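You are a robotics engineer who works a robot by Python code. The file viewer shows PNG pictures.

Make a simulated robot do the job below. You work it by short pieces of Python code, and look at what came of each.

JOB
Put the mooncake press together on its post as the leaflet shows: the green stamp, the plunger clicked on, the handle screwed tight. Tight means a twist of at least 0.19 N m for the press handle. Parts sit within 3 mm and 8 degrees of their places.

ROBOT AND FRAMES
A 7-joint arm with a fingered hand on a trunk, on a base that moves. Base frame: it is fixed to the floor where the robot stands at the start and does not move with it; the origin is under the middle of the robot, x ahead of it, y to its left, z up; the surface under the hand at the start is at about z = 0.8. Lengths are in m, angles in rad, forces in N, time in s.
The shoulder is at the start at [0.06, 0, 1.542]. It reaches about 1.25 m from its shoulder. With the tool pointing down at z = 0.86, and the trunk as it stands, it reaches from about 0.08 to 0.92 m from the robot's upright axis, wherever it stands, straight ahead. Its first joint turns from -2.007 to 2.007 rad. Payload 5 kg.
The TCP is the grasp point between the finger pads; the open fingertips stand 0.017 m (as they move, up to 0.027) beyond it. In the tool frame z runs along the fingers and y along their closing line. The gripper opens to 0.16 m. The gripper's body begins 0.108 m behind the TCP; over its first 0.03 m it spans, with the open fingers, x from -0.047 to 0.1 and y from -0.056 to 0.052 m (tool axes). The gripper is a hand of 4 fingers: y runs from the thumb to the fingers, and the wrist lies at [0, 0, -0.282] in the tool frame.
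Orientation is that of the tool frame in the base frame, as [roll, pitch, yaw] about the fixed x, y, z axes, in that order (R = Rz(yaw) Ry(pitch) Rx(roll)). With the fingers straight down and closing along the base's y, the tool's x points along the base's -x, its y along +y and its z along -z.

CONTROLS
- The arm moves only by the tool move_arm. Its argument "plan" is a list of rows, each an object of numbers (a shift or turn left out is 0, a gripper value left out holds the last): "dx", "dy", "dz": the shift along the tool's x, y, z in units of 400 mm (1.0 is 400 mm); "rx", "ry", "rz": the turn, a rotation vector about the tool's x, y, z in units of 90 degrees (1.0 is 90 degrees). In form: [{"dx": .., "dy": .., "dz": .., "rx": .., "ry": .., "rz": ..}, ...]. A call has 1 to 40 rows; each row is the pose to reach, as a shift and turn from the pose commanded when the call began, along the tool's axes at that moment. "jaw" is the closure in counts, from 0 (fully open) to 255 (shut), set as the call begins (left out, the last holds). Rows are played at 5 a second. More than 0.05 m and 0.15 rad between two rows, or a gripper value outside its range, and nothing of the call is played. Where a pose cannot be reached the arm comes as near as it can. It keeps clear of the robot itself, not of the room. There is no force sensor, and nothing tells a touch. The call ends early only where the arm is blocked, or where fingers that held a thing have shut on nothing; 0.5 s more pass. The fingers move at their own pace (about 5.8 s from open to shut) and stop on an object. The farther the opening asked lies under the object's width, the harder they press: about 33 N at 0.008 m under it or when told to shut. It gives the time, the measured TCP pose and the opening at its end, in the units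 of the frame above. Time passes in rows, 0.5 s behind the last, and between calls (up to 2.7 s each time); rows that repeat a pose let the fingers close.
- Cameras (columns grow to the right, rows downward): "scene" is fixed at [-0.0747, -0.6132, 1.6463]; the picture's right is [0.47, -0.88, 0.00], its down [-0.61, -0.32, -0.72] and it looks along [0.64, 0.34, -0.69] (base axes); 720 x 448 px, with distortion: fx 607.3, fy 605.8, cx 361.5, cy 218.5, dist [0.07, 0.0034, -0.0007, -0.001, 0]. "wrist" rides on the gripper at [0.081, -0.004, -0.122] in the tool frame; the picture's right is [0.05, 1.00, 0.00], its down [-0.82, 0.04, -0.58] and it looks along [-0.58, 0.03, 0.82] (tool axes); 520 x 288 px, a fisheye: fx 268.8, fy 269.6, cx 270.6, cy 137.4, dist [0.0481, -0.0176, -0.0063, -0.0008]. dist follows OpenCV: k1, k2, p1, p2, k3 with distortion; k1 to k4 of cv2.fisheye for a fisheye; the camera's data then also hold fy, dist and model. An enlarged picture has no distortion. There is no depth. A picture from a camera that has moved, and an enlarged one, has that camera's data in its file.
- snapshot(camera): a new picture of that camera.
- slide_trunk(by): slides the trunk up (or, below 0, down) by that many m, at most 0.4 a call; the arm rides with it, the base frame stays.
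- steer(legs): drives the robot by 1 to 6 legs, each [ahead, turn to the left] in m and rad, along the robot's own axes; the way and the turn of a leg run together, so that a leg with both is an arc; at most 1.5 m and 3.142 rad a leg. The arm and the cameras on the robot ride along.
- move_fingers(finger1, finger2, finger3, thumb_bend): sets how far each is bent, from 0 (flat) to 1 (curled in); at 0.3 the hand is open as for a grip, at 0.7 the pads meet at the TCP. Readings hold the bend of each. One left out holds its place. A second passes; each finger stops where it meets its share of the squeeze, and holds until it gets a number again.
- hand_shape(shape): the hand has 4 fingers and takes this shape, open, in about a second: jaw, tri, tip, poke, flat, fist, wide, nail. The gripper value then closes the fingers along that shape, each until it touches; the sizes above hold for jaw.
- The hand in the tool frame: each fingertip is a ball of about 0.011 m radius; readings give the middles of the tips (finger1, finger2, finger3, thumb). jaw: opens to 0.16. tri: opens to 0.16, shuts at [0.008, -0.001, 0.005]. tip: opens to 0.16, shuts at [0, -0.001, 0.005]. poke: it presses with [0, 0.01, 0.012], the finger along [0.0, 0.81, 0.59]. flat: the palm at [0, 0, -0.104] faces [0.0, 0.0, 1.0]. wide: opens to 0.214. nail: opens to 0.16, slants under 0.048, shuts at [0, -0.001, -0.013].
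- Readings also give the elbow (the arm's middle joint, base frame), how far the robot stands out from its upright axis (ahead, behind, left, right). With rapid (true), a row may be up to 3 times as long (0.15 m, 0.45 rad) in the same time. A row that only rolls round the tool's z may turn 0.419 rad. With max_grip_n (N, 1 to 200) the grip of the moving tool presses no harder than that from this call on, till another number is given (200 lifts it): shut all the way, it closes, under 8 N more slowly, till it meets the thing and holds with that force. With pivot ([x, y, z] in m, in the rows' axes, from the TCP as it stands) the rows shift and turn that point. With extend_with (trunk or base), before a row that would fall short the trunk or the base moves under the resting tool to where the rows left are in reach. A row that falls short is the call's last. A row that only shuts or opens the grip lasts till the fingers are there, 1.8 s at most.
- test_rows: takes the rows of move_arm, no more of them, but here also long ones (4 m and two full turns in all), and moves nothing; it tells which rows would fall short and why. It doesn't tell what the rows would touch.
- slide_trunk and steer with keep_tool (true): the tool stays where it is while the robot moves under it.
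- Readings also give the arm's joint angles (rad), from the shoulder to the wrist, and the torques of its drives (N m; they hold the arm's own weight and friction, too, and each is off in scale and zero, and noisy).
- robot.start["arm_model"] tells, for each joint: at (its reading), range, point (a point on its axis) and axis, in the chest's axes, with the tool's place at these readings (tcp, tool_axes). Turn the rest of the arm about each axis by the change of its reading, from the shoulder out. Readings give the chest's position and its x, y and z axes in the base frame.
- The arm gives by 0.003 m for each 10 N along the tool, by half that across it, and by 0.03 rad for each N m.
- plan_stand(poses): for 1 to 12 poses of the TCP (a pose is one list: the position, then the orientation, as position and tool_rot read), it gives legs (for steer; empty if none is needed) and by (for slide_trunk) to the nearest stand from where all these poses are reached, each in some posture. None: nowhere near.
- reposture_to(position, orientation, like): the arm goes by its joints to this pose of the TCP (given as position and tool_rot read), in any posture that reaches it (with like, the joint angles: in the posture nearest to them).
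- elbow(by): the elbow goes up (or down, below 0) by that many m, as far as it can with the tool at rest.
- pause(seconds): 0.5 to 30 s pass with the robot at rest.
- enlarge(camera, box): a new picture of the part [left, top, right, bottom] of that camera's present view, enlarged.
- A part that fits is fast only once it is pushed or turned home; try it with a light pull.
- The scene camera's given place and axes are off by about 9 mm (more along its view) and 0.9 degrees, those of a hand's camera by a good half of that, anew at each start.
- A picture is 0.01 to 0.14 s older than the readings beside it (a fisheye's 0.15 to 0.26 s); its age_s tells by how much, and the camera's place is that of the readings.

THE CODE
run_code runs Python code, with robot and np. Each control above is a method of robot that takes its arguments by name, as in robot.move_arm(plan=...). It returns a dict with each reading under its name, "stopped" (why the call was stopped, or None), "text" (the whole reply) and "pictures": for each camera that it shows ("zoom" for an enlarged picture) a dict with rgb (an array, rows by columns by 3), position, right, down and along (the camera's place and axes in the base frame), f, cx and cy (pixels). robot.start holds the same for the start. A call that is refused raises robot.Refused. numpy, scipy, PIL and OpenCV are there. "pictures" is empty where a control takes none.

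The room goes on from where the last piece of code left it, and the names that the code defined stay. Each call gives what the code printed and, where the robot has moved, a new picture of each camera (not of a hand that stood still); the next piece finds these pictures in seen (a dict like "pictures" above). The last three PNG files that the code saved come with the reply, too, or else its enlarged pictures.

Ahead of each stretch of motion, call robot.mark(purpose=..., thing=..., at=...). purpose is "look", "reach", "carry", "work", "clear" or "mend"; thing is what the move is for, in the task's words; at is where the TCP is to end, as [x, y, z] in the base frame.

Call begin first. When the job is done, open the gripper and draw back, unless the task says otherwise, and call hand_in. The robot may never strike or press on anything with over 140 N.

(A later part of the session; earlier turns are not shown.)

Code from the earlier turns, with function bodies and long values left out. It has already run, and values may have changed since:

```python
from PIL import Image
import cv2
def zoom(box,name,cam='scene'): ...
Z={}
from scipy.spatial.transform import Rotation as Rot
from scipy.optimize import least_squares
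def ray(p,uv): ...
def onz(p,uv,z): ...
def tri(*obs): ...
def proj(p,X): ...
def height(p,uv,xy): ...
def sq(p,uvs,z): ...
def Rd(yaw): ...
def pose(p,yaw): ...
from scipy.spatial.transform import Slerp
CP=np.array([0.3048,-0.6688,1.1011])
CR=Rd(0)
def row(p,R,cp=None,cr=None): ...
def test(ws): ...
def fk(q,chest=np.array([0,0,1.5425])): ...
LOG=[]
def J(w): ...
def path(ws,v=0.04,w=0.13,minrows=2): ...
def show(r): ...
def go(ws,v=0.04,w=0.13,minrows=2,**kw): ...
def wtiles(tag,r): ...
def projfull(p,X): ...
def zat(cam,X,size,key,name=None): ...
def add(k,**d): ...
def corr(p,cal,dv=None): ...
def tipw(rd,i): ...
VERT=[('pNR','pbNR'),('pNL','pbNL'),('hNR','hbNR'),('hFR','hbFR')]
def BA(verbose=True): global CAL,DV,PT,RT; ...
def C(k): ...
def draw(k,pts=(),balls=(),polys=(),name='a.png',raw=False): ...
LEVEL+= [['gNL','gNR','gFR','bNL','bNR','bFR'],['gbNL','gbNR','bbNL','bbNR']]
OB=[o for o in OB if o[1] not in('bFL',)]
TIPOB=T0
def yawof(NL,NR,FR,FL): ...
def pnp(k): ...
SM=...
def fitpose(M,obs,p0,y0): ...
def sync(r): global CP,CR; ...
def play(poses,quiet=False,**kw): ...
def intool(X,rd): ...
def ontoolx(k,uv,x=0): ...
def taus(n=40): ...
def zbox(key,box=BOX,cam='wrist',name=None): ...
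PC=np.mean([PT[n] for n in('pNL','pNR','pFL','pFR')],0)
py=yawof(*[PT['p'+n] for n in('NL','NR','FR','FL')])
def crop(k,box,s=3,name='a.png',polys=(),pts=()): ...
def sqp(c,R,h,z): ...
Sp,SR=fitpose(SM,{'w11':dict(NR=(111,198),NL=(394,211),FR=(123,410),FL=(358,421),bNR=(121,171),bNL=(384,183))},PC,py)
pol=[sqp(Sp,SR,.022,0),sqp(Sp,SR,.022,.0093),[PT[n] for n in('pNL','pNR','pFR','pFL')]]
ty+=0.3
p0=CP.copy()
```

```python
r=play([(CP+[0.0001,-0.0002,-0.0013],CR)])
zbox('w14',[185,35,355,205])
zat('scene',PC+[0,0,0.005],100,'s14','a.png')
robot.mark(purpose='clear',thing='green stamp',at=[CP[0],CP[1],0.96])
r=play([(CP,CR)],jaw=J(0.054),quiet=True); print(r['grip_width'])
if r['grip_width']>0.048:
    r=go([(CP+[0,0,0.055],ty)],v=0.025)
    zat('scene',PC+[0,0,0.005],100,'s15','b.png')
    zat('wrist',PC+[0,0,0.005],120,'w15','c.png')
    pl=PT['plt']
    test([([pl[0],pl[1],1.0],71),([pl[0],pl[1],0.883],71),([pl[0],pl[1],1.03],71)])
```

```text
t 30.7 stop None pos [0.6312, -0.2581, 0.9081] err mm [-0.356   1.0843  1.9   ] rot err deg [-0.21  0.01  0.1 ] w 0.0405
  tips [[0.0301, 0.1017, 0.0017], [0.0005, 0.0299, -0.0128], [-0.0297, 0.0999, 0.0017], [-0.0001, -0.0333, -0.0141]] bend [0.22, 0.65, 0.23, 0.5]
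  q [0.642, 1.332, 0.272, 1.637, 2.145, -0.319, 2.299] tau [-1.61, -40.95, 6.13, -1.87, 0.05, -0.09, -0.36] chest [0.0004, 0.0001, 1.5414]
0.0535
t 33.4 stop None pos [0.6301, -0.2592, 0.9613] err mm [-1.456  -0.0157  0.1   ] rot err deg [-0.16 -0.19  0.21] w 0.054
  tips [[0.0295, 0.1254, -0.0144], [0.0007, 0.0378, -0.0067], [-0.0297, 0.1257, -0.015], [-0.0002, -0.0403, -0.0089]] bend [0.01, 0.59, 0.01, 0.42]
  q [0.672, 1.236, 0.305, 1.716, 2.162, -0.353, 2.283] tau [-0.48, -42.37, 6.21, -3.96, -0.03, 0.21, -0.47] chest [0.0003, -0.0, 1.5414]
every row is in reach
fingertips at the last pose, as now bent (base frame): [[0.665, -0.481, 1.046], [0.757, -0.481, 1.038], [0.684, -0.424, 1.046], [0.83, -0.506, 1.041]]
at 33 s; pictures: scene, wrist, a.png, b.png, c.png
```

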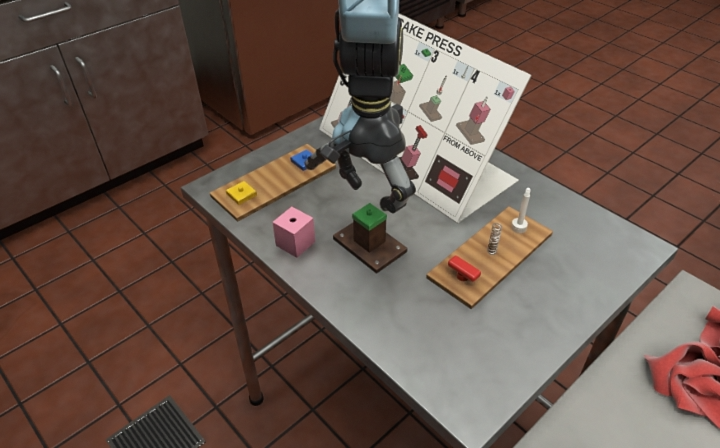

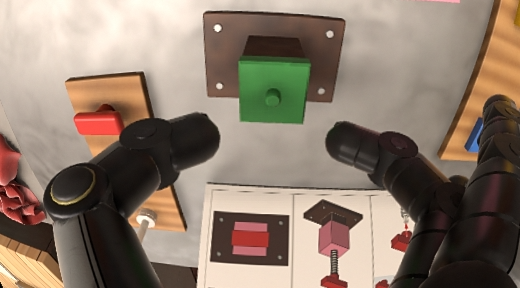

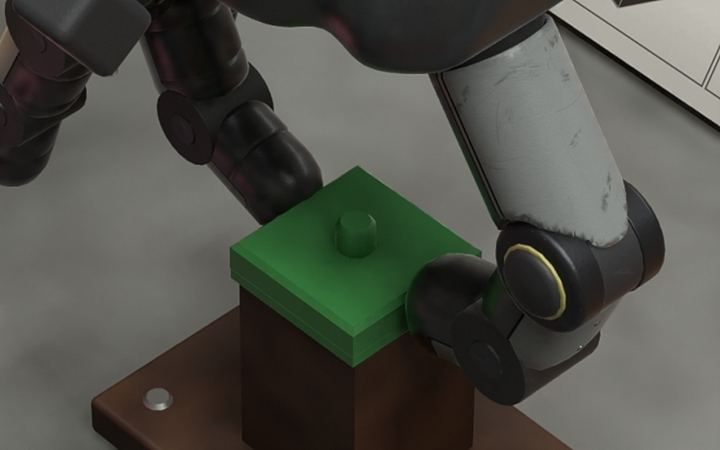

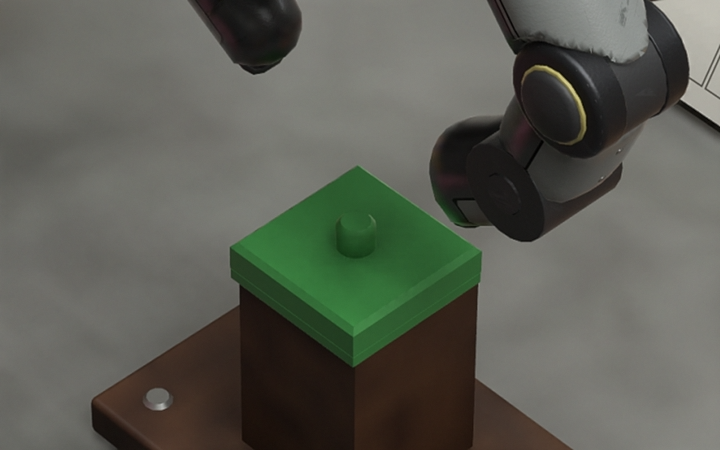

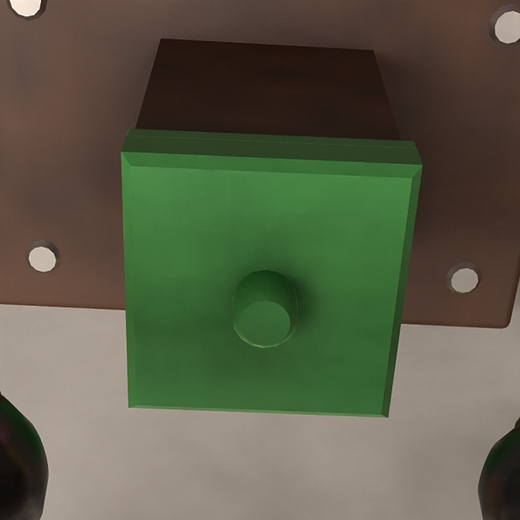

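```python
import inspect
add('w15',qNR=(121,151),qNL=(422,164),qFR=(128,407),qFL=(389,417),qbNR=(128,129),qbNL=(415,141),pbNR=(161,38.5),pbNL=(373,49.5),sFR=(41.5,259.5),sFL=(465,280.5))
add('s15',qNL=(230,247),qNR=(353,337),qFR=(482,253),qbNR=(353,367),qbNL=(231,277),sNL=(157.5,397))
LEVEL.append(['qNL','qNR','qFR'])
OB=[o for o in OB if o[1] not in('qFL',) and not (o[1]=='gFL')]
def BA(verbose=True):
    global CAL,PT,DV,RT
    names=sorted({n for _,n,_ in OB}); views=sorted({Z[k]['read']['time'] for k,_,_ in OB if Z[k]['cam']=='wrist'})
    X0=[tri(*[(Z[k],uv) for k,m,uv in OB if m==n])[0] for n in names]
    x0=np.r_[np.zeros(12+6*len(views)),np.ravel(X0),0.011,0.012]
    def un(x): return x[:12],dict(zip(views,x[12:12+6*len(views)].reshape(-1,6))),dict(zip(names,x[12+6*len(views):-2].reshape(-1,3)))
    def res(x):
        cal,dv,pt=un(x); r=[]
        cams={k:corr(Z[k],cal,dv.get(Z[k]['read']['time']) if Z[k]['cam']=='wrist' else None) for k in {o[0] for o in OB}}
        for k,n,uv in OB: r+=list((proj(cams[k],pt[n])-uv)/1.0)
        for k,i,uvs in TIPOB:
            c=corr(Z[k],cal); X=tipw(Z[k]['read'],i)
            if Z[k]['cam']=='scene': X=X+dv.get(Z[k]['read']['time'],np.zeros(6))[:3]
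            for uv in uvs:
                o,d=ray(c,uv); r.append((np.linalg.norm(np.cross(X-o,d))-x[-2+(i==3)])/0.0015)
        r+=list(cal/np.repeat([0.008,0.011,0.0045,0.007],3))
        for d in dv.values(): r+=list(d/np.repeat([0.0009,0.002],3))
        for g in LEVEL:
            g=[n for n in g if n in pt]; m=np.mean([pt[n][2] for n in g]); r+=[(pt[n][2]-m)/0.0003 for n in g]
        for a,b in VERT: r+=list((pt[a]-pt[b])[:2]/0.0002)
        r+=list((x[-2:]-[0.0105,0.012])/0.001)
        return np.array(r)
    s=least_squares(res,x0,x_scale=0.001,loss='soft_l1',f_scale=2)
    CAL,DV,PT=un(s.x); RT=s.x[-2:]; sd=np.sqrt(np.diag(np.linalg.inv(s.jac.T@s.jac)))
    print('cal',CAL,'\nsd ',sd[:12],'RT',RT); e=s.fun[:2*len(OB)].reshape(-1,2)
    print('rms px',np.sqrt((e**2).mean()),[(o[0],o[1],ee.round(1)) for o,ee in zip(OB,e) if np.abs(ee).max()>2.5])
    print('dv',{k:(v*1000).round(1) for k,v in DV.items()})
BA()
PC=np.mean([PT[n] for n in('pNL','pNR','pFL','pFR')],0); print(PC,PT['qNR'],PT['qbNR'],PT['plt'],PT['c2'],PT['hbNR'],(PT['qNL']+PT['qFR'])/2)
print('peg top',tri((C('w15'),(265,323)),(C('s15'),(355.5,221))))
SC=corr(dict(robot.start['pictures']['scene'],cam='scene'),CAL); zt=PT['hbNR'][2]
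L0=onz(SC,(458,222),zt); L1=onz(SC,(320,129),zt); e1=(L1-L0)/np.linalg.norm(L1-L0)
o,d=ray(SC,(531,74)); L2=o+d*((L0-o)@e1)/(d@e1); print(L0,L1,L2)
LP=np.array([L0+a*(L1-L0)+b*(L2-L0) for a in np.linspace(0,1,80) for b in np.linspace(0,1,50)])
def handpts(w=0.16):
    P=[[x,y,z] for x in(-.05,0,.05) for y in(-.06,0,.06) for z in(-.1,-.17,-.24)]+[[.105,y,z] for y in(-.025,.02) for z in(-.105,-.15)]
    P+=[[x,.135,z] for x in(-.042,.042) for z in(0.01,-.04)]+[[x,s*(w/2+.026),.017] for x in(-.012,.012) for s in(-1,1)]+[[x,-max(w/2+.026,.08),-.04] for x in(-.02,.02)]
    return np.array(P)
from scipy.spatial import cKDTree
LT=cKDTree(LP)
def clear(poses,w=0.16): return np.array([LT.query(p+R.apply(handpts(w)))[0].min() for p,R in poses]).round(3)
pl=PT['plt']
ws=[([0.67,-0.42,1.0],35),([0.76,-0.492,0.995],71),([pl[0],pl[1],0.975],71),([pl[0],pl[1],0.884],71)]
print(clear(path(ws)))
```

```text
cal [ 0.0003 -0.0033  0.0128  0.0018  0.0007  0.001  -0.0038  0.0015  0.0082  0.0056 -0.0029  0.0046] 
sd  [0.0025 0.0026 0.0031 0.0021 0.0023 0.0022 0.0009 0.0009 0.0015 0.002  0.0022 0.0021] RT [0.0106 0.0119]
rms px 0.406197613383216 []
dv {0.0: array([ 0. ,  0.1, -0. ,  0.3,  0.5, -0.6]), 4.1: array([-0.9, -1.3,  0.1, -1.5,  0. , -0.1]), 6.8: array([-0.1, -0.6, -0. , -0.4,  0.4, -0.1]), 8.2: array([ 0.3,  0.3, -0.1,  0.2,  0.2,  0.7]), 28.2: array([-0. ,  1.9,  3.1,  1. , -0.5,  1.2]), 33.4: array([ 0.6, -0. , -3.7, -0.3, -0.6, -1.4])}
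[ 0.6323 -0.2589  0.9062] [ 0.6037 -0.272   0.917 ] [ 0.6038 -0.272   0.9068] [ 0.7936 -0.493   0.9474] [ 0.8163 -0.5522  0.8485] [ 0.5422 -0.1551  0.8365] [ 0.6317 -0.2583  0.9169]
peg top (array([ 0.6316, -0.2581,  0.9266]), [0.0001, 0.0001])
[ 0.7691 -0.3824  0.8365] [0.9131 0.0155 0.8365] [ 0.909  -0.433   1.1015]
[0.173 0.182 0.174 0.166 0.158 0.15  0.142 0.135 0.129 0.122 0.109 0.092 0.069 0.046 0.046 0.046 0.045]
at 33 s; pictures: none, as the robot has not moved
```

```python
old=Z['w15']; z=zat('wrist',PC+[0,0,0.005],120,'w15b','a.png')
print({k:(old[k],z[k]) for k in('position','f','cx','cy','age_s')})
p=robot.start['pictures']['wrist']; T0r=Rot.from_euler('xyz',robot.start['tool_rot'])
ks=[k for k in Z if Z[k].get('cam')=='wrist']
A=np.array([np.r_[intool(Z[k]['position'],Z[k]['read']),Rot.from_euler('xyz',Z[k]['read']['tool_rot']).inv().apply(Z[k]['along'])] for k in ks]); print(np.median(A,0)); print(dict(zip(ks,(np.linalg.norm(A[:,:3]-np.median(A,0)[:3],axis=1)*1000).round(1))))
zat('wrist',PT['plt']-[0,0,0.05],80,'w15pl','b.png')
zat('wrist',[0.63,-0.44,0.865],100,'w15h','c.png')
```

```text
{'position': (array([ 0.5523, -0.2371,  1.0853]), array([ 0.5523, -0.2371,  1.0853])), 'f': (1092.6, 1094.7), 'cx': (253.6, 253.6), 'cy': (470.2, 466.0), 'age_s': (0.201, 0.201)}
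[ 0.0815 -0.0045 -0.1239 -0.5763  0.03    0.8167]
{'w0': np.float64(1.7), 'w1': np.float64(2.3), 'w1post': np.float64(2.3), 'w1hous': np.float64(2.3), 'w1pl': np.float64(2.3), 'w1f': np.float64(2.3), 'w1t': np.float64(2.3), 'w2st': np.float64(0.3), 'w2y': np.float64(0.3), 'w2post': np.float64(0.3), 'w2b': np.float64(0.3), 'w2leaf': np.float64(0.3), 'w3': np.float64(1.0), 'tmp': np.float64(1.0), 'w4': np.float64(1.8), 'w5': np.float64(0.6), 'w6': np.float64(0.9), 'w7': np.float64(0.9), 'wnt': np.float64(0.9), 'wnf': np.float64(0.9), 'w8': np.float64(0.5), 'wnt2': np.float64(0.5), 'wnf2': np.float64(0.5), 'w9': np.float64(0.7), 'w10': np.float64(1.8), 'g0': np.float64(1.8), 'g1': np.float64(2.1), 'g2': np.float64(1.1), 'w11': np.float64(1.3), 'w12': np.float64(2.0), 'w13': np.float64(0.5), 'w14': np.float64(3.1), 'w15': np.float64(1.3), 'w15b': np.float64(1.3)}
at 33 s; pictures: a.png, b.png, c.png
```

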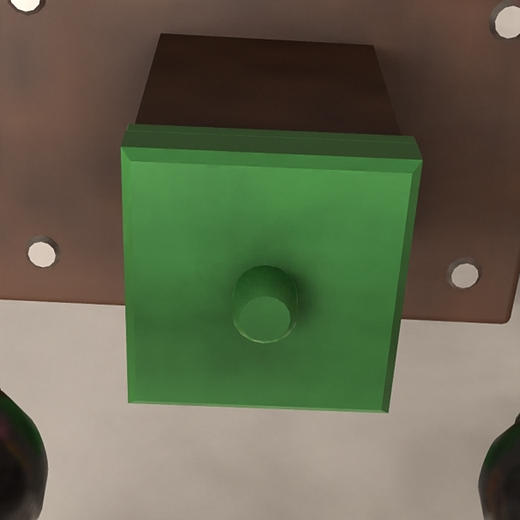

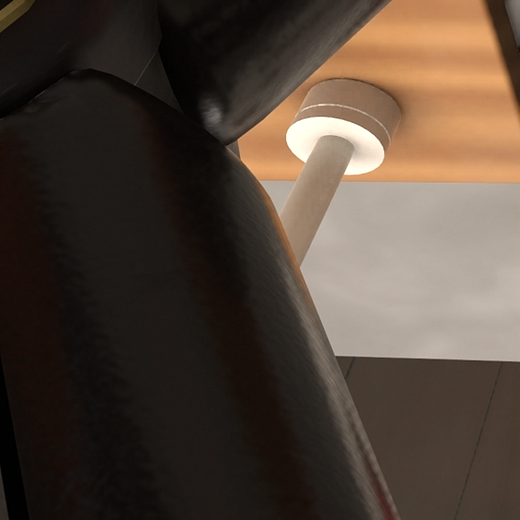

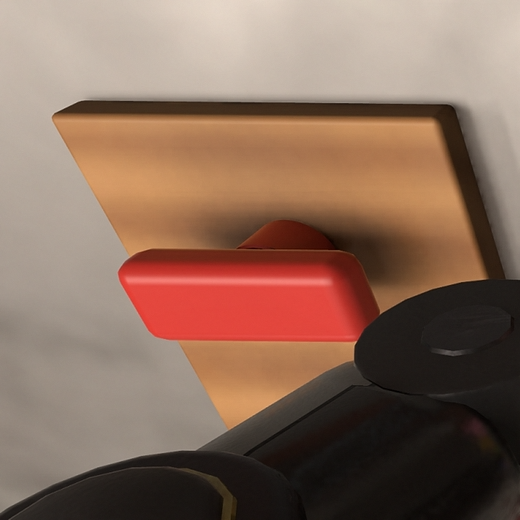

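```python
cm={l[2]['time']:(l[0],l[1]) for l in LOG}
for k in ks:
    t=Z[k]['read']['time']
    if t in cm: print(k,t,(cm[t][1].inv().apply(Z[k]['position']-cm[t][0])*1000).round(1),(cm[t][1].inv().apply(Z[k]['read']['position']-cm[t][0])*1000).round(1),Z[k]['f'],Z[k]['age_s'])
def blob(k,X,rad=25):
    im=Z[k]['rgb'].astype(float); u,v=np.round(proj(C(k),X)).astype(int); l,t=max(u-rad,0),max(v-rad,0); s=im[t:v+rad,l:u+rad,2]
    m=s>(0.35*np.median(s)+0.65*np.percentile(s,97)); yy,xx=np.nonzero(m); return np.array([xx.mean()+l,yy.mean()+t])
for box in([185,0,355,170],[200,10,345,155],[150,0,390,240]):
    z=zbox('tmp',box); print(box,z['f'],[((blob('tmp',PT[n])-[z['cx'],z['cy']])/z['f']).round(4) for n in('sNR','sNL','sFR','sFL')])
z=Z['w15'];print([((np.array(uv)-[z['cx'],z['cy']])/z['f']).round(4) for uv in((41.5,259.5),(465,280.5))])
print([blob('w11',PT[n]) for n in('sNR','sNL','sFR','sFL')])
```

```text
w1 4.1 [  82.7   -5.8 -122.7] [0.4 0.6 1.7] 563.8 0.216
w1post 4.1 [  82.7   -5.8 -122.7] [0.4 0.6 1.7] 1223.1 0.216
w1hous 4.1 [  82.7   -5.8 -122.7] [0.4 0.6 1.7] 1142.3 0.216
w1pl 4.1 [  82.7   -5.8 -122.7] [0.4 0.6 1.7] 1061.2 0.216
w1f 4.1 [  82.7   -5.8 -122.7] [0.4 0.6 1.7] 1424.9 0.216
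w1t 4.1 [  82.7   -5.8 -122.7] [0.4 0.6 1.7] 1419.4 0.216
w2st 6.8 [  81.5   -3.8 -122.4] [0.3 0.1 1.7] 1097.0 0.23
w2y 6.8 [  81.5   -3.8 -122.4] [0.3 0.1 1.7] 1132.9 0.23
w2post 6.8 [  81.5   -3.8 -122.4] [0.3 0.1 1.7] 664.9 0.23
w2b 6.8 [  81.5   -3.8 -122.4] [0.3 0.1 1.7] 1496.2 0.23
w2leaf 6.8 [  81.5   -3.8 -122.4] [0.3 0.1 1.7] 874.8 0.23
w3 8.2 [  80.2   -5.5 -123.7] [-0.4 -0.2 -0.3] 629.3 0.223
tmp 8.2 [  80.2   -5.5 -123.7] [-0.4 -0.2 -0.3] 1430.4 0.223
w4 10.1 [  79.4   -3.6 -123.3] [-0.5 -0.5 -0.2] 814.8 0.214
w5 11.4 [  80.5   -5.5 -124. ] [-0.1 -0.9  0.1] 814.2 0.207
w6 12.3 [  98.6  256.2 -101.8] [ 18.1 259.   21.7] 472.9 0.226
w7 17.8 [  80.7   -4.9 -123.5] [-0.1 -0.1  0.2] 623.3 0.226
wnt 17.8 [  80.7   -4.9 -123.5] [-0.1 -0.1  0.2] 1616.6 0.226
wnf 17.8 [  80.7   -4.9 -123.5] [-0.1 -0.1  0.2] 1626.0 0.226
w8 19.4 [  80.6   -4.2 -125.2] [-0.5 -0.4 -1. ] 828.9 0.219
wnt2 19.4 [  80.6   -4.2 -125.2] [-0.5 -0.4 -1. ] 1614.2 0.219
wnf2 19.4 [  80.6   -4.2 -125.2] [-0.5 -0.4 -1. ] 1633.3 0.219
w9 20.0 [  80.6   -4.2 -126.8] [-0.6 -0.4 -2.6] 828.9 0.216
w10 21.3 [  80.1   -4.8 -126.3] [-0.2 -0.5 -1.8] 828.9 0.209
g0 21.3 [  80.1   -4.8 -126.3] [-0.2 -0.5 -1.8] 827.6 0.209
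g1 22.6 [  81.9   -4.  -123.9] [-0.  -1.2 -0.4] 827.6 0.203
g2 24.1 [  82.1   -4.7 -125. ] [ 0.5 -0.7 -1.9] 827.6 0.229
w11 28.2 [  80.4   -5.8 -123.1] [-0.2 -2.6  1.3] 763.6 0.209
w12 29.1 [  79.4   -5.6 -124.9] [-0.5 -0.6  0.4] 763.6 0.205
w13 30.0 [  79.9   -4.5 -125.6] [-1.5 -0.5 -1.4] 763.6 0.201
w14 30.7 [  80.5   -5.5 -124.4] [ 0.7  0.9 -1.9] 763.6 0.214
w15 33.4 [  82.1   -5.2 -124.1] [ 1.4 -0.5 -0.1] 1092.6 0.201
w15b 33.4 [  82.1   -5.2 -124.1] [ 1.4 -0.5 -0.1] 1094.7 0.201
[185, 0, 355, 170] 734.7 [array([-0.2097, -0.4309]), array([ 0.234, -0.406]), array([-0.194 , -0.1937]), array([ 0.1924, -0.1744])]
[200, 10, 345, 155] 880.4 [array([-0.2096, -0.4309]), array([ 0.2338, -0.406 ]), array([-0.194 , -0.1938]), array([ 0.1922, -0.1744])]
[150, 0, 390, 240] 502.4 [array([-0.2098, -0.4313]), array([ 0.2341, -0.4061]), array([-0.201 , -0.1664]), array([ 0.1944, -0.1444])]
[array([-0.1941, -0.1928]), array([ 0.1935, -0.1736])]
[array([44.8263, 18.3591]), array([446.3034,  36.2495]), array([ 65.5157, 223.0818]), array([407.0714, 236.4513])]
at 33 s; pictures: 245_zoom.png, 246_zoom.png, 247_zoom.png
```

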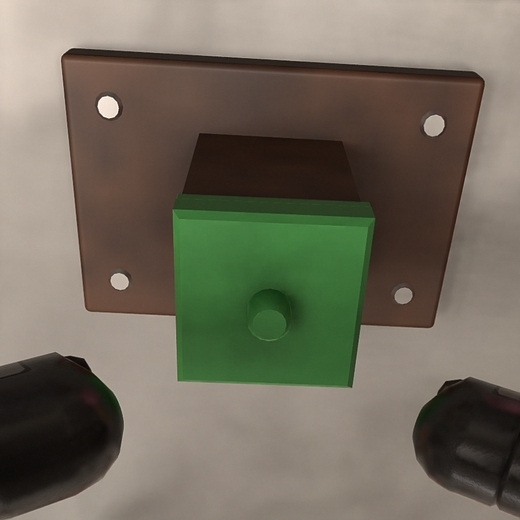

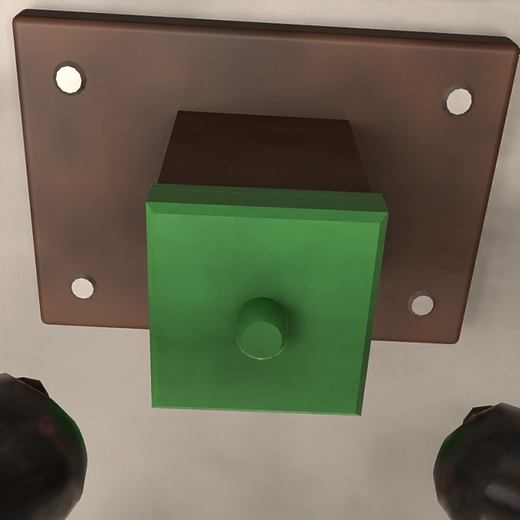

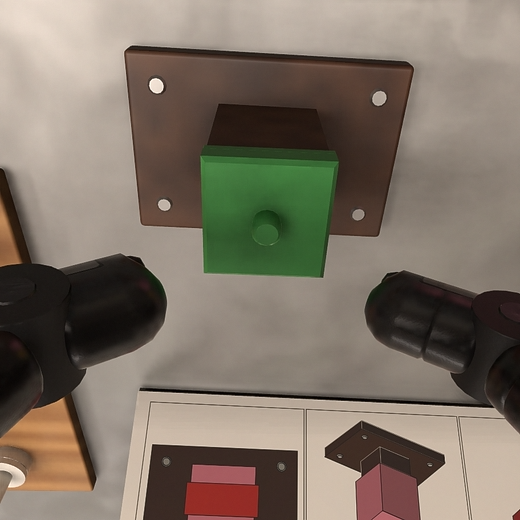

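```python
def go(ws,v=0.04,w=0.13,minrows=2,soft=True,**kw):
    P=path(ws,v,w,minrows)
    if soft:
        a=P[-2] if len(P)>1 else (CP,CR); b=P[-1]
        P=P[:-1]+[(0.08*a[0]+0.92*b[0],Slerp([0,1],Rot.concatenate([a[1],b[1]]))(0.92)),b]
    return play(P,**kw)
robot.mark(purpose='reach',thing='plunger',at=[pl[0],pl[1],0.885])
last=robot.hand_shape(shape='tip')
r=go([([0.67,-0.42,1.0],35),([0.76,-0.492,0.997],71),([pl[0],pl[1],0.977],71)],v=0.035,w=0.12,jaw=J(0.036))
zat('wrist',pl-[0,0,0.03],200,'w16','a.png')
zat('scene',pl-[0,0,0.03],150,'s16','b.png')
```

```text
t 38.0 stop None pos [0.7945, -0.4927, 0.9791] err mm [0.9362 0.2864 2.1   ] rot err deg [-0.01  0.16  0.02] w 0.0374
  tips [[0.0295, 0.1254, -0.0144], [-0.0002, 0.0274, 0.006], [-0.0298, 0.1227, -0.0133], [0.001, -0.0308, 0.0034]] bend [0.01, 0.61, 0.02, 0.6]
  q [0.862, 1.655, 0.852, 0.726, 2.094, -1.051, 0.084] tau [-0.72, -52.52, 9.31, -6.4, -0.11, 0.04, -0.6] chest [0.0004, -0.0002, 1.5414]
at 38 s; pictures: scene, wrist, a.png, b.png
```

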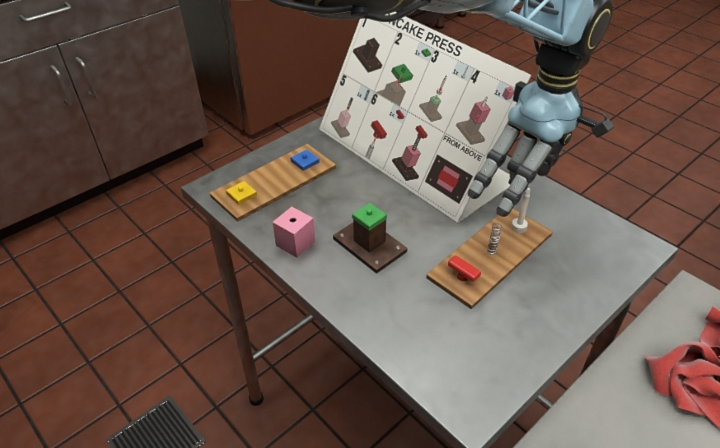

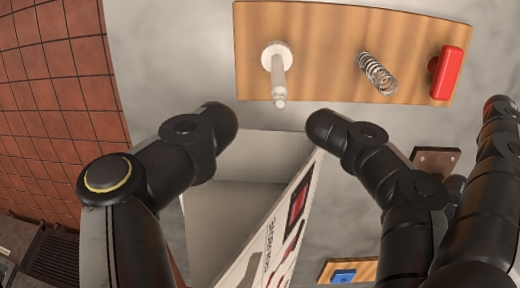

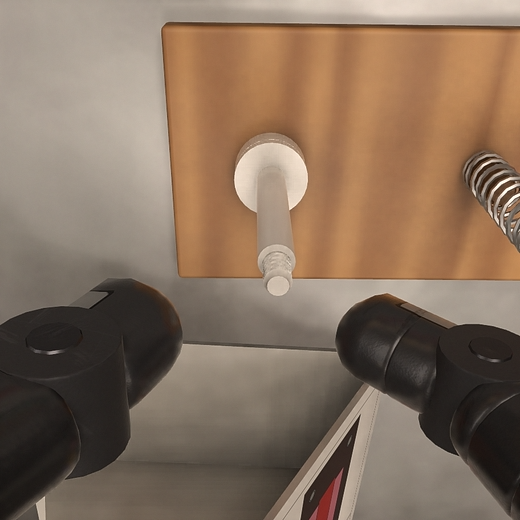

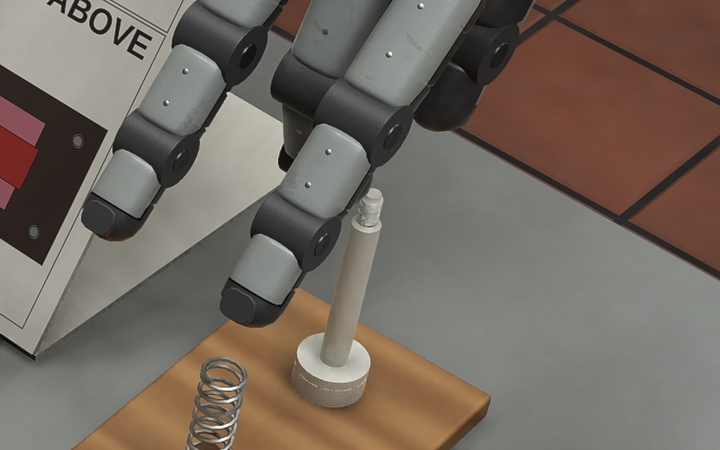

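```python
zat('wrist',pl-[0,0,0.04],90,'w16a','a.png')
zat('wrist',[0.675,-0.455,0.885],120,'w16b','b.png')
zat('wrist',PT['sFR']+[-0.02,0,0],80,'w16c','c.png')
```

```text
at 38 s; pictures: a.png, b.png, c.png
```

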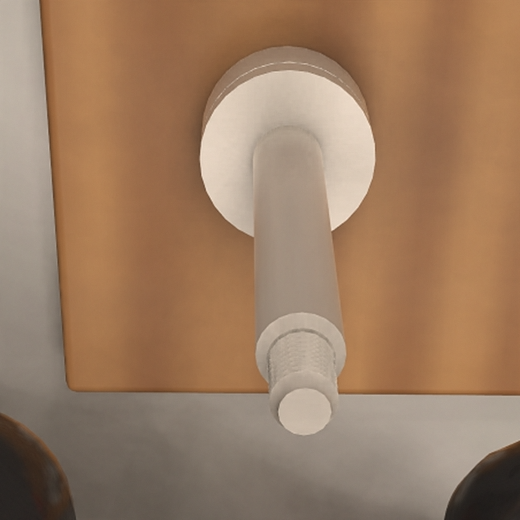

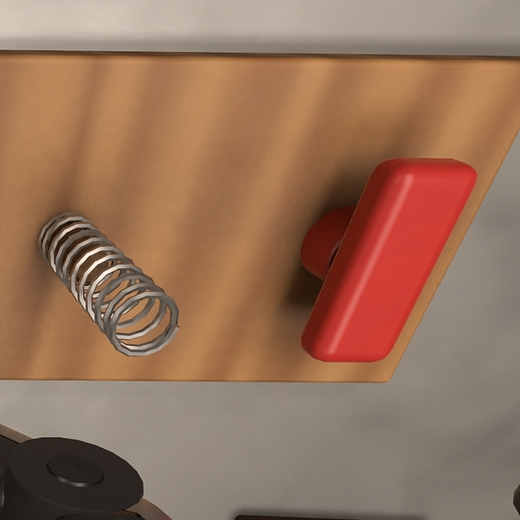

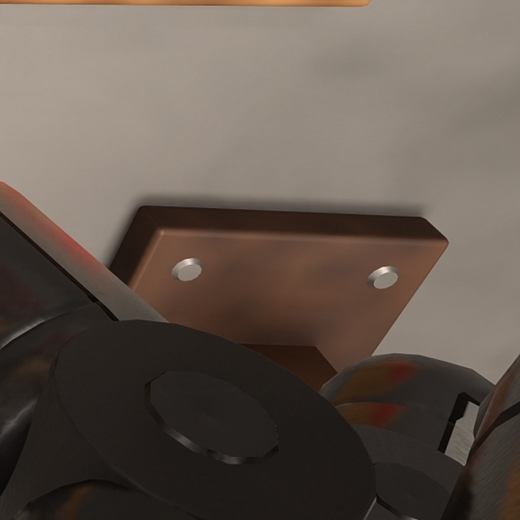

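```python
add('w16a',plt=(304.5,411.5),plf=(287.5,156.5)); add('pl',plf=(338.5,322)); add('w1pl',plf=(398,209.5))
add('w16b',spt=(144,321)); add('w16c',sFR=(189.5,272),sNR=(386,280),pbNR=(316,346))
VERT.append(('plt','plf'))
LOOSE={4.1:0.003,6.8:0.003,8.2:0.0015,28.2:0.003,33.4:0.003}
def BA(tipsig=0.002):
    global CAL,PT,DV,RT
    names=sorted({n for _,n,_ in OB}); views=sorted({Z[k]['read']['time'] for k,_,_ in OB if Z[k]['cam']=='wrist'})
    X0=[tri(*[(Z[k],uv) for k,m,uv in OB if m==n])[0] for n in names]
    x0=np.r_[np.zeros(12+6*len(views)),np.ravel(X0),0.011,0.012]
    def un(x): return x[:12],dict(zip(views,x[12:12+6*len(views)].reshape(-1,6))),dict(zip(names,x[12+6*len(views):-2].reshape(-1,3)))
    def res(x):
        cal,dv,pt=un(x); r=[]
        cams={k:corr(Z[k],cal,dv.get(Z[k]['read']['time']) if Z[k]['cam']=='wrist' else None) for k in {o[0] for o in OB}}
        for k,n,uv in OB: r+=list((proj(cams[k],pt[n])-uv)/1.0)
        for k,i,uvs in TIPOB:
            c=corr(Z[k],cal); X=tipw(Z[k]['read'],i)
            for uv in uvs:
                o,d=ray(c,uv); r.append((np.linalg.norm(np.cross(X-o,d))-x[-2+(i==3)])/tipsig)
        r+=list(cal/np.repeat([0.008,0.011,0.0045,0.007],3))
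        for t,d in dv.items(): r+=list(d/np.repeat([LOOSE.get(t,0.0008),0.002],3))
        for g in LEVEL:
            g=[n for n in g if n in pt]; m=np.mean([pt[n][2] for n in g]); r+=[(pt[n][2]-m)/0.0003 for n in g]
        for a,b in VERT: r+=list((pt[a]-pt[b])[:2]/0.0002)
        r+=list((x[-2:]-[0.0105,0.012])/0.001)
        return np.array(r)
    s=least_squares(res,x0,x_scale=0.001,loss='soft_l1',f_scale=2)
    CAL,DV,PT=un(s.x); RT=s.x[-2:]; sd=np.sqrt(np.diag(np.linalg.inv(s.jac.T@s.jac)))
    print('cal',CAL,'\nsd ',sd[:12],'RT',RT); e=s.fun[:2*len(OB)].reshape(-1,2)
    print('rms px',np.sqrt((e**2).mean()),[(o[0],o[1],ee.round(1)) for o,ee in zip(OB,e) if np.abs(ee).max()>2.5])
    print('dv',{k:(v*1000).round(1) for k,v in DV.items()})
for ts in(1,0.002):
    BA(ts); PC=np.mean([PT[n] for n in('pNL','pNR','pFL','pFR')],0); print(PC,PT['plt'],PT['plf'],PT['spt'],PT['c2'],PT['gbNR'])
CAMT=np.array([0.081,-0.0046,-0.1238])
def truetool(k):
    # tool pose implied by the (refined) camera pose of picture k
    c=C(k); T=Rot.from_euler('xyz',Z[k]['read']['tool_rot']); return c['position']-T.apply(CAMT+CAL[6:9]),T
tp_,T=truetool('w16a'); print(tp_,CP, T.inv().apply(PT['plt']-tp_),T.inv().apply(PT['plf']-tp_))
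c=C('w16a')
for n,X,w in(('foot',PT['plf'],175),('top',PT['plt'],53),('thread',PT['plt']-[0,0,.002],69),('shaft',PT['plt']-[0,0,.0147],91)): print(n,w*((X-c['position'])@c['along'])/c['f'])
print('shoulder z',height(C('pl'),(390,113),PT['plt']))
```

```text
cal [-0.0013 -0.0068  0.0141  0.0036 -0.0014  0.0031 -0.0017 -0.0013  0.0036  0.0024 -0.0046  0.0027] 
sd  [0.0034 0.003  0.0053 0.002  0.0022 0.0027 0.0014 0.0014 0.0047 0.0018 0.0017 0.0026] RT [0.0105 0.012 ]
rms px 0.42277620734431776 []
dv {0.0: array([-0.1,  0.1, -0.4, -0.1,  1.5, -0.3]), 4.1: array([-0.8, -1.8, -0.3, -1.6, -0.6, -0.2]), 6.8: array([-0.4, -1. ,  0.5, -0.8,  0.7,  0.2]), 8.2: array([ 0.1, -0. ,  0.5,  0.1,  0.2,  0.9]), 28.2: array([ 0.2,  2. ,  3.5,  0.4, -0.2,  1.3]), 33.4: array([ 0.9, -0.2, -4.2, -0.5, -0.4, -1.3]), 38.0: array([ 0.1,  0.1,  0.1,  1.4,  2.1, -0.8])}
[ 0.6301 -0.2603  0.9112] [ 0.7908 -0.4937  0.9528] [ 0.7909 -0.4938  0.8686] [ 0.7099 -0.4694  0.9181] [ 0.814  -0.5525  0.8538] [ 0.6727 -0.014   0.8551]
cal [-0.0013 -0.0047  0.0119  0.0035 -0.0009  0.0013 -0.0018  0.0001  0.0057  0.0027 -0.0042  0.0045] 
sd  [0.0026 0.0025 0.0032 0.0018 0.0021 0.0022 0.001  0.0009 0.0018 0.0018 0.0017 0.0022] RT [0.0106 0.0114]
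rms px 0.4232460822839209 []
dv {0.0: array([-0.2,  0.2, -0.4,  0. ,  1.7,  0.2]), 4.1: array([-1.3, -2.1, -0.3, -1.8, -0.7, -0.4]), 6.8: array([-0.5, -1.7,  0.4, -0.9,  0.8,  0.1]), 8.2: array([-0. , -0.8,  0.4,  0. ,  0.2,  0.8]), 28.2: array([-0.4,  1.4,  3.5,  0.4, -0.2,  1.3]), 33.4: array([ 0.4, -0.7, -4.2, -0.6, -0.4, -1.3]), 38.0: array([ 0.5,  0.1,  0.1,  1.5,  1.9, -1.1])}
[ 0.6299 -0.2597  0.9091] [ 0.79   -0.4932  0.9507] [ 0.7901 -0.4933  0.8666] [ 0.7092 -0.4688  0.9161] [ 0.8131 -0.5521  0.8519] [ 0.673  -0.0135  0.8529]
[ 0.7949 -0.4945  0.9784] [ 0.7936 -0.493   0.977 ] [0.0004 0.005  0.0277] [0.0004 0.0046 0.1119]
foot 0.02781070691949805
top 0.0059480665397513175
thread 0.007820313403435118
shaft 0.010955278535511634
shoulder z 0.9361334928036765
at 38 s; pictures: none, as the robot has not moved
```

```python
ZFIX={'gbNR':(0.8497,0.001),'gbNL':(0.8497,0.001)}
def BA(tipsig=0.002):
    global CAL,PT,DV,RT,PC
    names=sorted({n for _,n,_ in OB}); views=sorted({Z[k]['read']['time'] for k,_,_ in OB if Z[k]['cam']=='wrist'})
    X0=[tri(*[(Z[k],uv) for k,m,uv in OB if m==n])[0] for n in names]
    x0=np.r_[np.zeros(12+6*len(views)),np.ravel(X0),0.011,0.012]
    def un(x): return x[:12],dict(zip(views,x[12:12+6*len(views)].reshape(-1,6))),dict(zip(names,x[12+6*len(views):-2].reshape(-1,3)))
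    def res(x):
        cal,dv,pt=un(x); r=[]
        cams={k:corr(Z[k],cal,dv.get(Z[k]['read']['time']) if Z[k]['cam']=='wrist' else None) for k in {o[0] for o in OB}}
        for k,n,uv in OB: r+=list((proj(cams[k],pt[n])-uv)/1.0)
        for k,i,uvs in TIPOB:
            c=corr(Z[k],cal); X=tipw(Z[k]['read'],i)
            for uv in uvs:
                o,d=ray(c,uv); r.append((np.linalg.norm(np.cross(X-o,d))-x[-2+(i==3)])/tipsig)
        r+=list(cal/np.repeat([0.008,0.011,0.005,0.007],3))
        for t,d in dv.items(): r+=list(d/np.repeat([LOOSE.get(t,0.0008),0.002],3))
        for g in LEVEL:
            g=[n for n in g if n in pt]; m=np.mean([pt[n][2] for n in g]); r+=[(pt[n][2]-m)/0.0003 for n in g]
        for a,b in VERT: r+=list((pt[a]-pt[b])[:2]/0.0002)
        for n,(z,s_) in ZFIX.items(): r.append((pt[n][2]-z)/s_)
        r+=list((x[-2:]-[0.0105,0.012])/0.001)
        return np.array(r)
    s=least_squares(res,x0,x_scale=0.001,loss='soft_l1',f_scale=2)
    CAL,DV,PT=un(s.x); RT=s.x[-2:]; sd=np.sqrt(np.diag(np.linalg.inv(s.jac.T@s.jac)))
    PC=np.mean([PT[n] for n in('pNL','pNR','pFL','pFR')],0)
    print('cal',CAL,'\nsd ',sd[:12],'RT',RT); e=s.fun[:2*len(OB)].reshape(-1,2)
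    print('rms px',np.sqrt((e**2).mean()),[(o[0],o[1],ee.round(1)) for o,ee in zip(OB,e) if np.abs(ee).max()>2.5])
    print('dv',{k:(v*1000).round(1) for k,v in DV.items()})
BA(); print(PC,PT['plt'],PT['plf'],PT['spt'],PT['c2'],PT['gbNR'])
tp_,T=truetool('w16a'); off=T.inv().apply((PT['plt']+PT['plf'])/2-tp_); print(off,tp_-CP)
t=0.5*(CP+CR.apply([off[0],off[1],0]))+0.5*PT['plf']; zg=PT['plf'][2]+0.024; print(t,zg)
robot.mark(purpose='reach',thing='plunger',at=[t[0],t[1],zg])
r=go([([t[0],t[1],0.955],71),([t[0],t[1],zg],71)],v=0.018,jaw=J(0.028))
zat('wrist',PT['plf']+[0,0,0.025],160,'w17','a.png')
zat('scene',PT['plf']+[0,0,0.03],130,'s17','b.png')
```

```text
cal [-0.0007 -0.0041  0.0098  0.0031 -0.0005  0.0013 -0.0024  0.0002  0.0082  0.0029 -0.004   0.0044] 
sd  [0.0027 0.0025 0.003  0.0018 0.0021 0.0023 0.001  0.0009 0.0012 0.0018 0.0017 0.0023] RT [0.0113 0.0117]
rms px 0.42595372559355515 []
dv {0.0: array([-0.3,  0.3, -0.4,  0.2,  1.7,  0.5]), 4.1: array([-1.5, -1.5, -0.4, -1.8, -0.8, -0.5]), 6.8: array([-0.5, -1.1,  0.2, -1.1,  1. ,  0.1]), 8.2: array([-0.1, -0.2,  0.1,  0.1,  0.2,  0.8]), 28.2: array([-0.5,  1.9,  3.3,  0.5, -0.2,  1.3]), 33.4: array([ 0.3, -0.2, -4.3, -0.6, -0.4, -1.3]), 38.0: array([ 0.7, -0.1, -0. ,  1.5,  1.9, -1.2])}
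[ 0.6304 -0.2594  0.9064] [ 0.7904 -0.4929  0.9482] [ 0.7905 -0.493   0.8639] [ 0.7096 -0.4685  0.9135] [ 0.8135 -0.5518  0.8492] [ 0.6735 -0.0131  0.85  ]
[-0.0001  0.0048  0.0723] [ 0.0016 -0.0017  0.0013]
[ 0.7898 -0.4922  0.9205] 0.8879430985415722
t 40.0 stop None pos [0.7898, -0.4918, 0.8899] err mm [0.0129 0.3703 1.9569] rot err deg [-0.1  -0.12  0.02] w 0.0291
  tips [[0.0295, 0.1254, -0.0144], [-0.0005, 0.0249, 0.0061], [-0.0302, 0.1248, -0.0151], [-0.0005, -0.0264, 0.0046]] bend [0.01, 0.63, 0.01, 0.63]
  q [0.766, 1.82, 0.808, 0.463, 2.178, -1.023, -0.047] tau [-2.14, -50.92, 6.75, -6.69, -0.16, 0.11, -0.45] chest [0.0002, -0.0002, 1.5412]
at 40 s; pictures: scene, wrist, a.png, b.png
```

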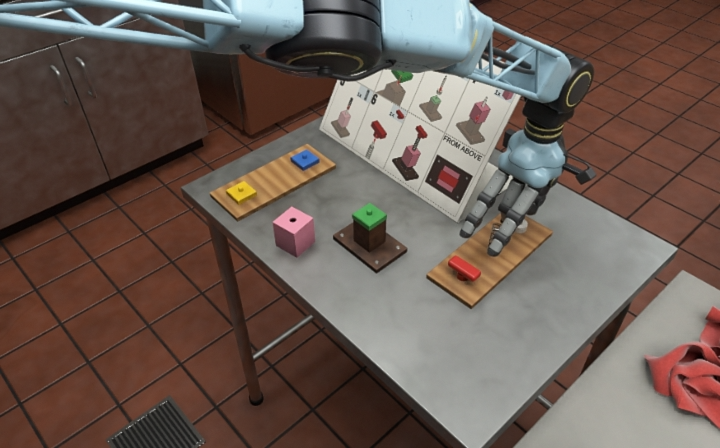

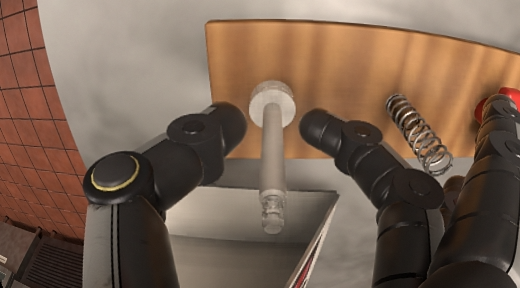

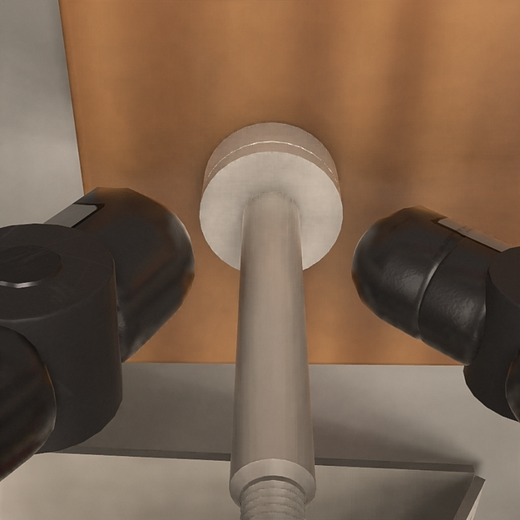

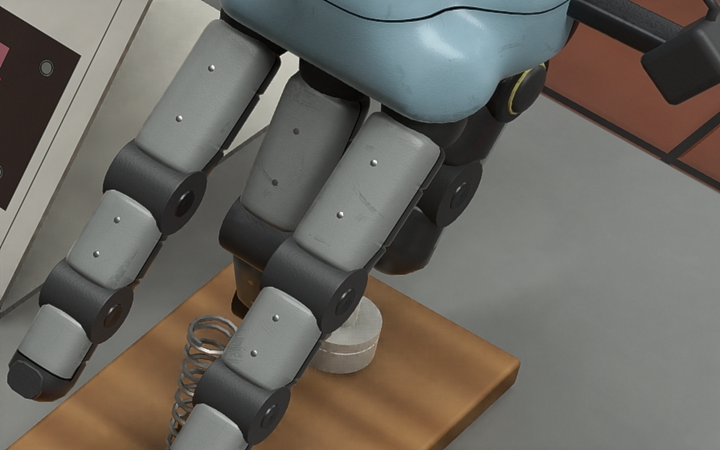

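```python
def toolcam(k):
    # wrist camera of picture k expressed in the tool frame (free of reading noise)
    z=Z[k]; Q=Rot.from_rotvec(CAL[9:12]); q=dict(z)
    q['position']=CAMT+CAL[6:9]
    for a in AXT: q[a]=Q.apply(AXT[a])
    return q
ks=[k for k in Z if Z[k].get('cam')=='wrist']
AXT={a:np.mean([Rot.from_euler('xyz',Z[k]['read']['tool_rot']).inv().apply(np.array(Z[k][a])) for k in ks],0) for a in('right','down','along')}
def circ3(c,uv,wpx,d):
    o,r_=ray(c,uv); dep=d*c['f']/wpx; return o+r_*dep/(r_@c['along'])
c=toolcam('w17'); a=circ3(c,(271.5,213),144,0.0278); b=circ3(c,(272.5,486),87,0.01096); print(a,b,onz(c,(271.5,213),0.0255),onz(c,(272.5,486),0.0255-0.0695))
ex=onz(c,(271.5,213),0.0255)[0]
if abs(ex)<0.0015:
    r=play([(CP,CR)],jaw=255,max_grip_n=20)
    zbox('w18',[180,60,370,250],name='a.png')
    zat('scene',PT['plf']+[0,0,0.03],130,'s18','b.png')
```

```text
[-0.      0.0001  0.0232] [-0.0007  0.     -0.0449] [-0.0013  0.0001  0.0255] [-0.0017  0.0001 -0.044 ]
t 41.9 stop None pos [0.7897, -0.4918, 0.8898] err mm [-0.0871  0.3703  1.8569] rot err deg [-0.12  0.01  0.02] w 0.0084
  tips [[0.0298, 0.1088, -0.0025], [-0.0003, 0.0121, 0.0054], [-0.0294, 0.1092, -0.0031], [0.0006, -0.0163, 0.0037]] bend [0.15, 0.7, 0.15, 0.68]
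  q [0.766, 1.82, 0.808, 0.461, 2.176, -1.023, -0.047] tau [-1.38, -52.36, 7.36, -7.27, -0.05, 0.21, -0.38] chest [0.0004, -0.0001, 1.5412]
at 42 s; pictures: scene, wrist, a.png, b.png
```

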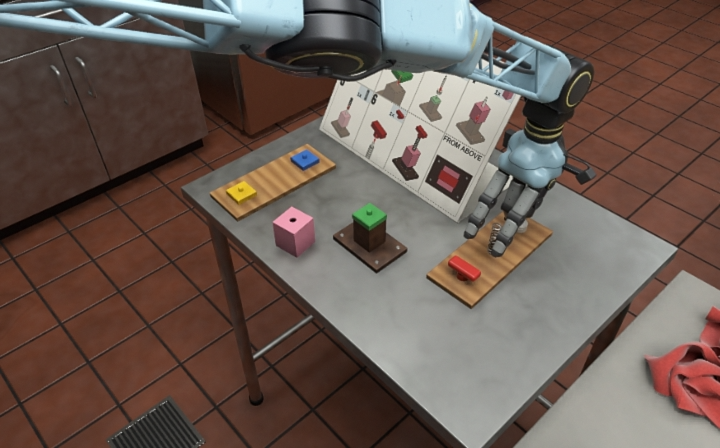

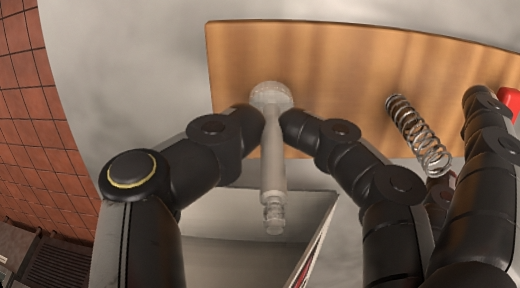

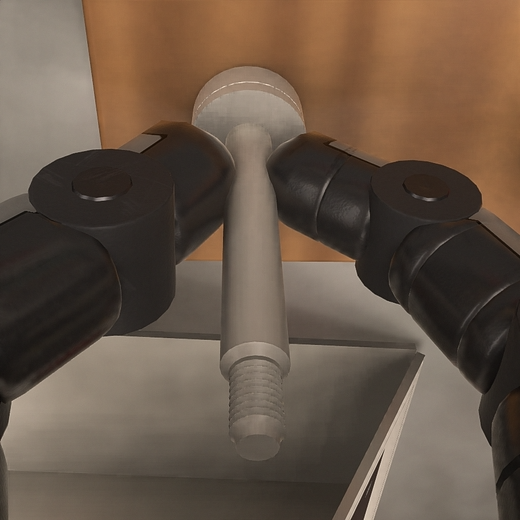

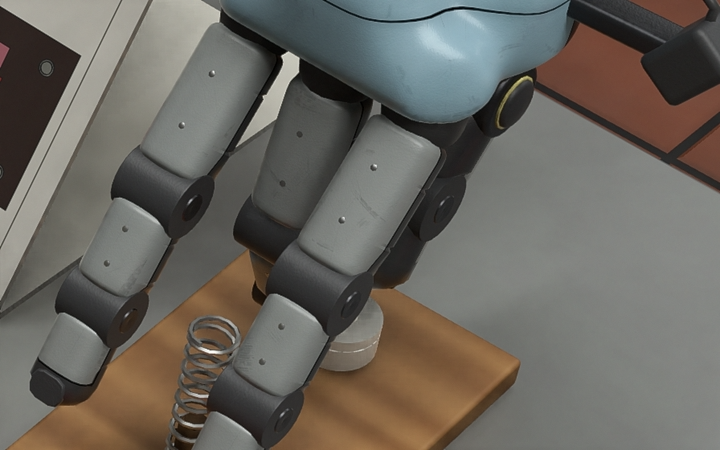

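```python
PEG=tri((C('w15'),(265,323)),(C('s15'),(355.5,221)))[0]; print(PEG)
tp=PEG-Rd(71).apply([-0.001,-0.0007,0])
ws=[(CP+[0,0,0.03],71),(CP+[-0.008,0.002,0.085],71),([0.70,-0.44,0.995],71),([tp[0]+0.002,tp[1]-0.012,0.992],71),([tp[0],tp[1],0.972],71)]
print(clear(path(ws),0.01))
robot.mark(purpose='carry',thing='plunger',at=[tp[0],tp[1],0.958])
r=go(ws,v=0.025)
zbox('w19',[180,45,380,245],name='a.png')
zat('scene',PEG+[0,0,0.035],130,'s19','b.png')
zbox('w19b',[220,40,320,140],name='c.png')
```

```text
[ 0.6295 -0.2587  0.9269]
[0.047 0.046 0.049 0.064 0.079 0.09  0.104 0.127 0.15  0.167 0.171 0.168]
t 46.2 stop None pos [0.6269, -0.2585, 0.9718] err mm [-1.6241  0.8936 -0.2   ] rot err deg [-0.12  0.01  0.02] w 0.0084
  tips [[0.0293, 0.0949, 0.0039], [-0.0001, 0.0122, 0.0063], [-0.0295, 0.0949, 0.0049], [0.0006, -0.0163, 0.0037]] bend [0.27, 0.7, 0.27, 0.68]
  q [0.843, 1.286, 0.522, 1.737, 1.85, -0.524, 0.899] tau [-1.22, -41.78, 9.96, -1.8, 0.01, 0.09, -0.6] chest [0.0005, -0.0002, 1.5418]
at 46 s; pictures: scene, wrist, a.png, b.png, c.png
```

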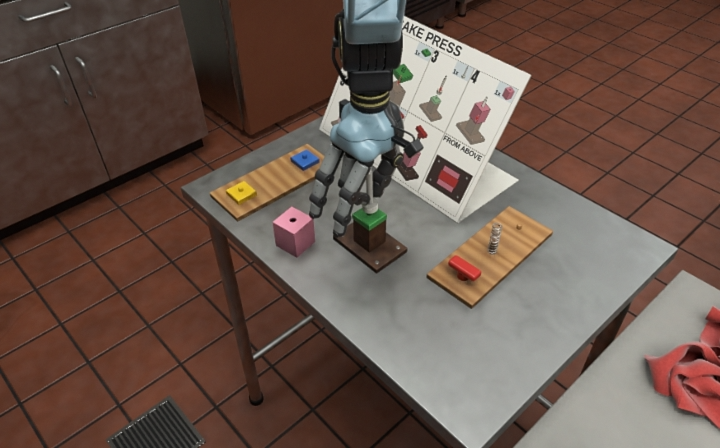

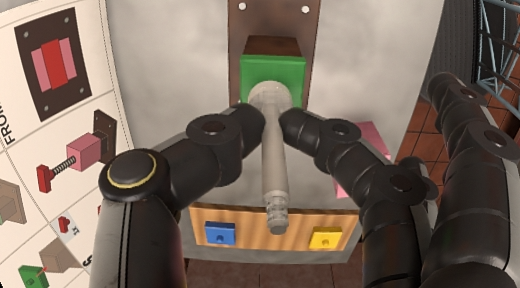

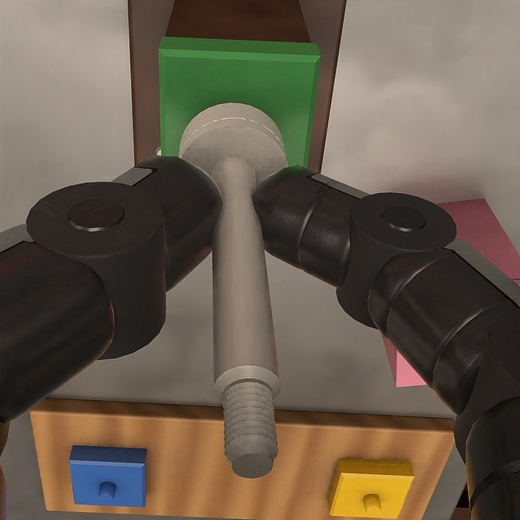

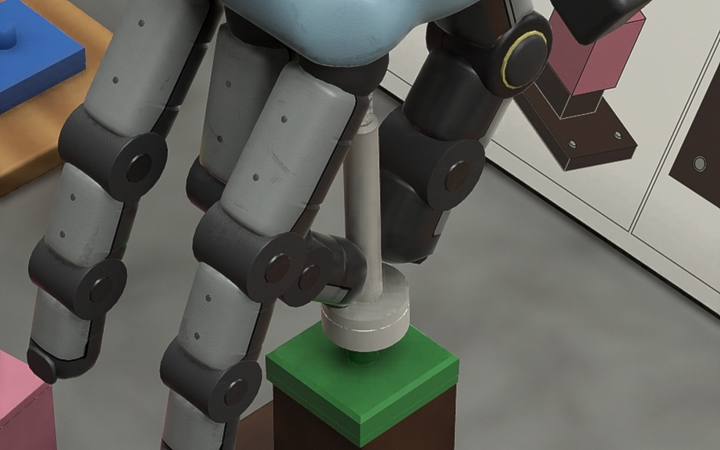

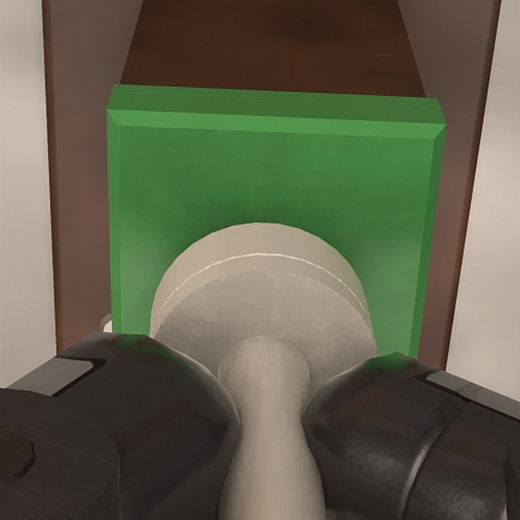

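```python
add('w19b',qFR=(106.5,108.5),qNR=(446,124),qbNR=(438,99))
zbox('w19c',[220,0,320,100],name='c.png')
zat('scene',PEG+[0,0,0.008],72,'s19b','a.png')
zat('scene',PEG+[0,0,0.045],110,'s19c','b.png')
print(Z['s19b']['f'],Z['s19c']['f'])
```

```text
6063.2 3977.5
at 46 s; pictures: c.png, a.png, b.png
```

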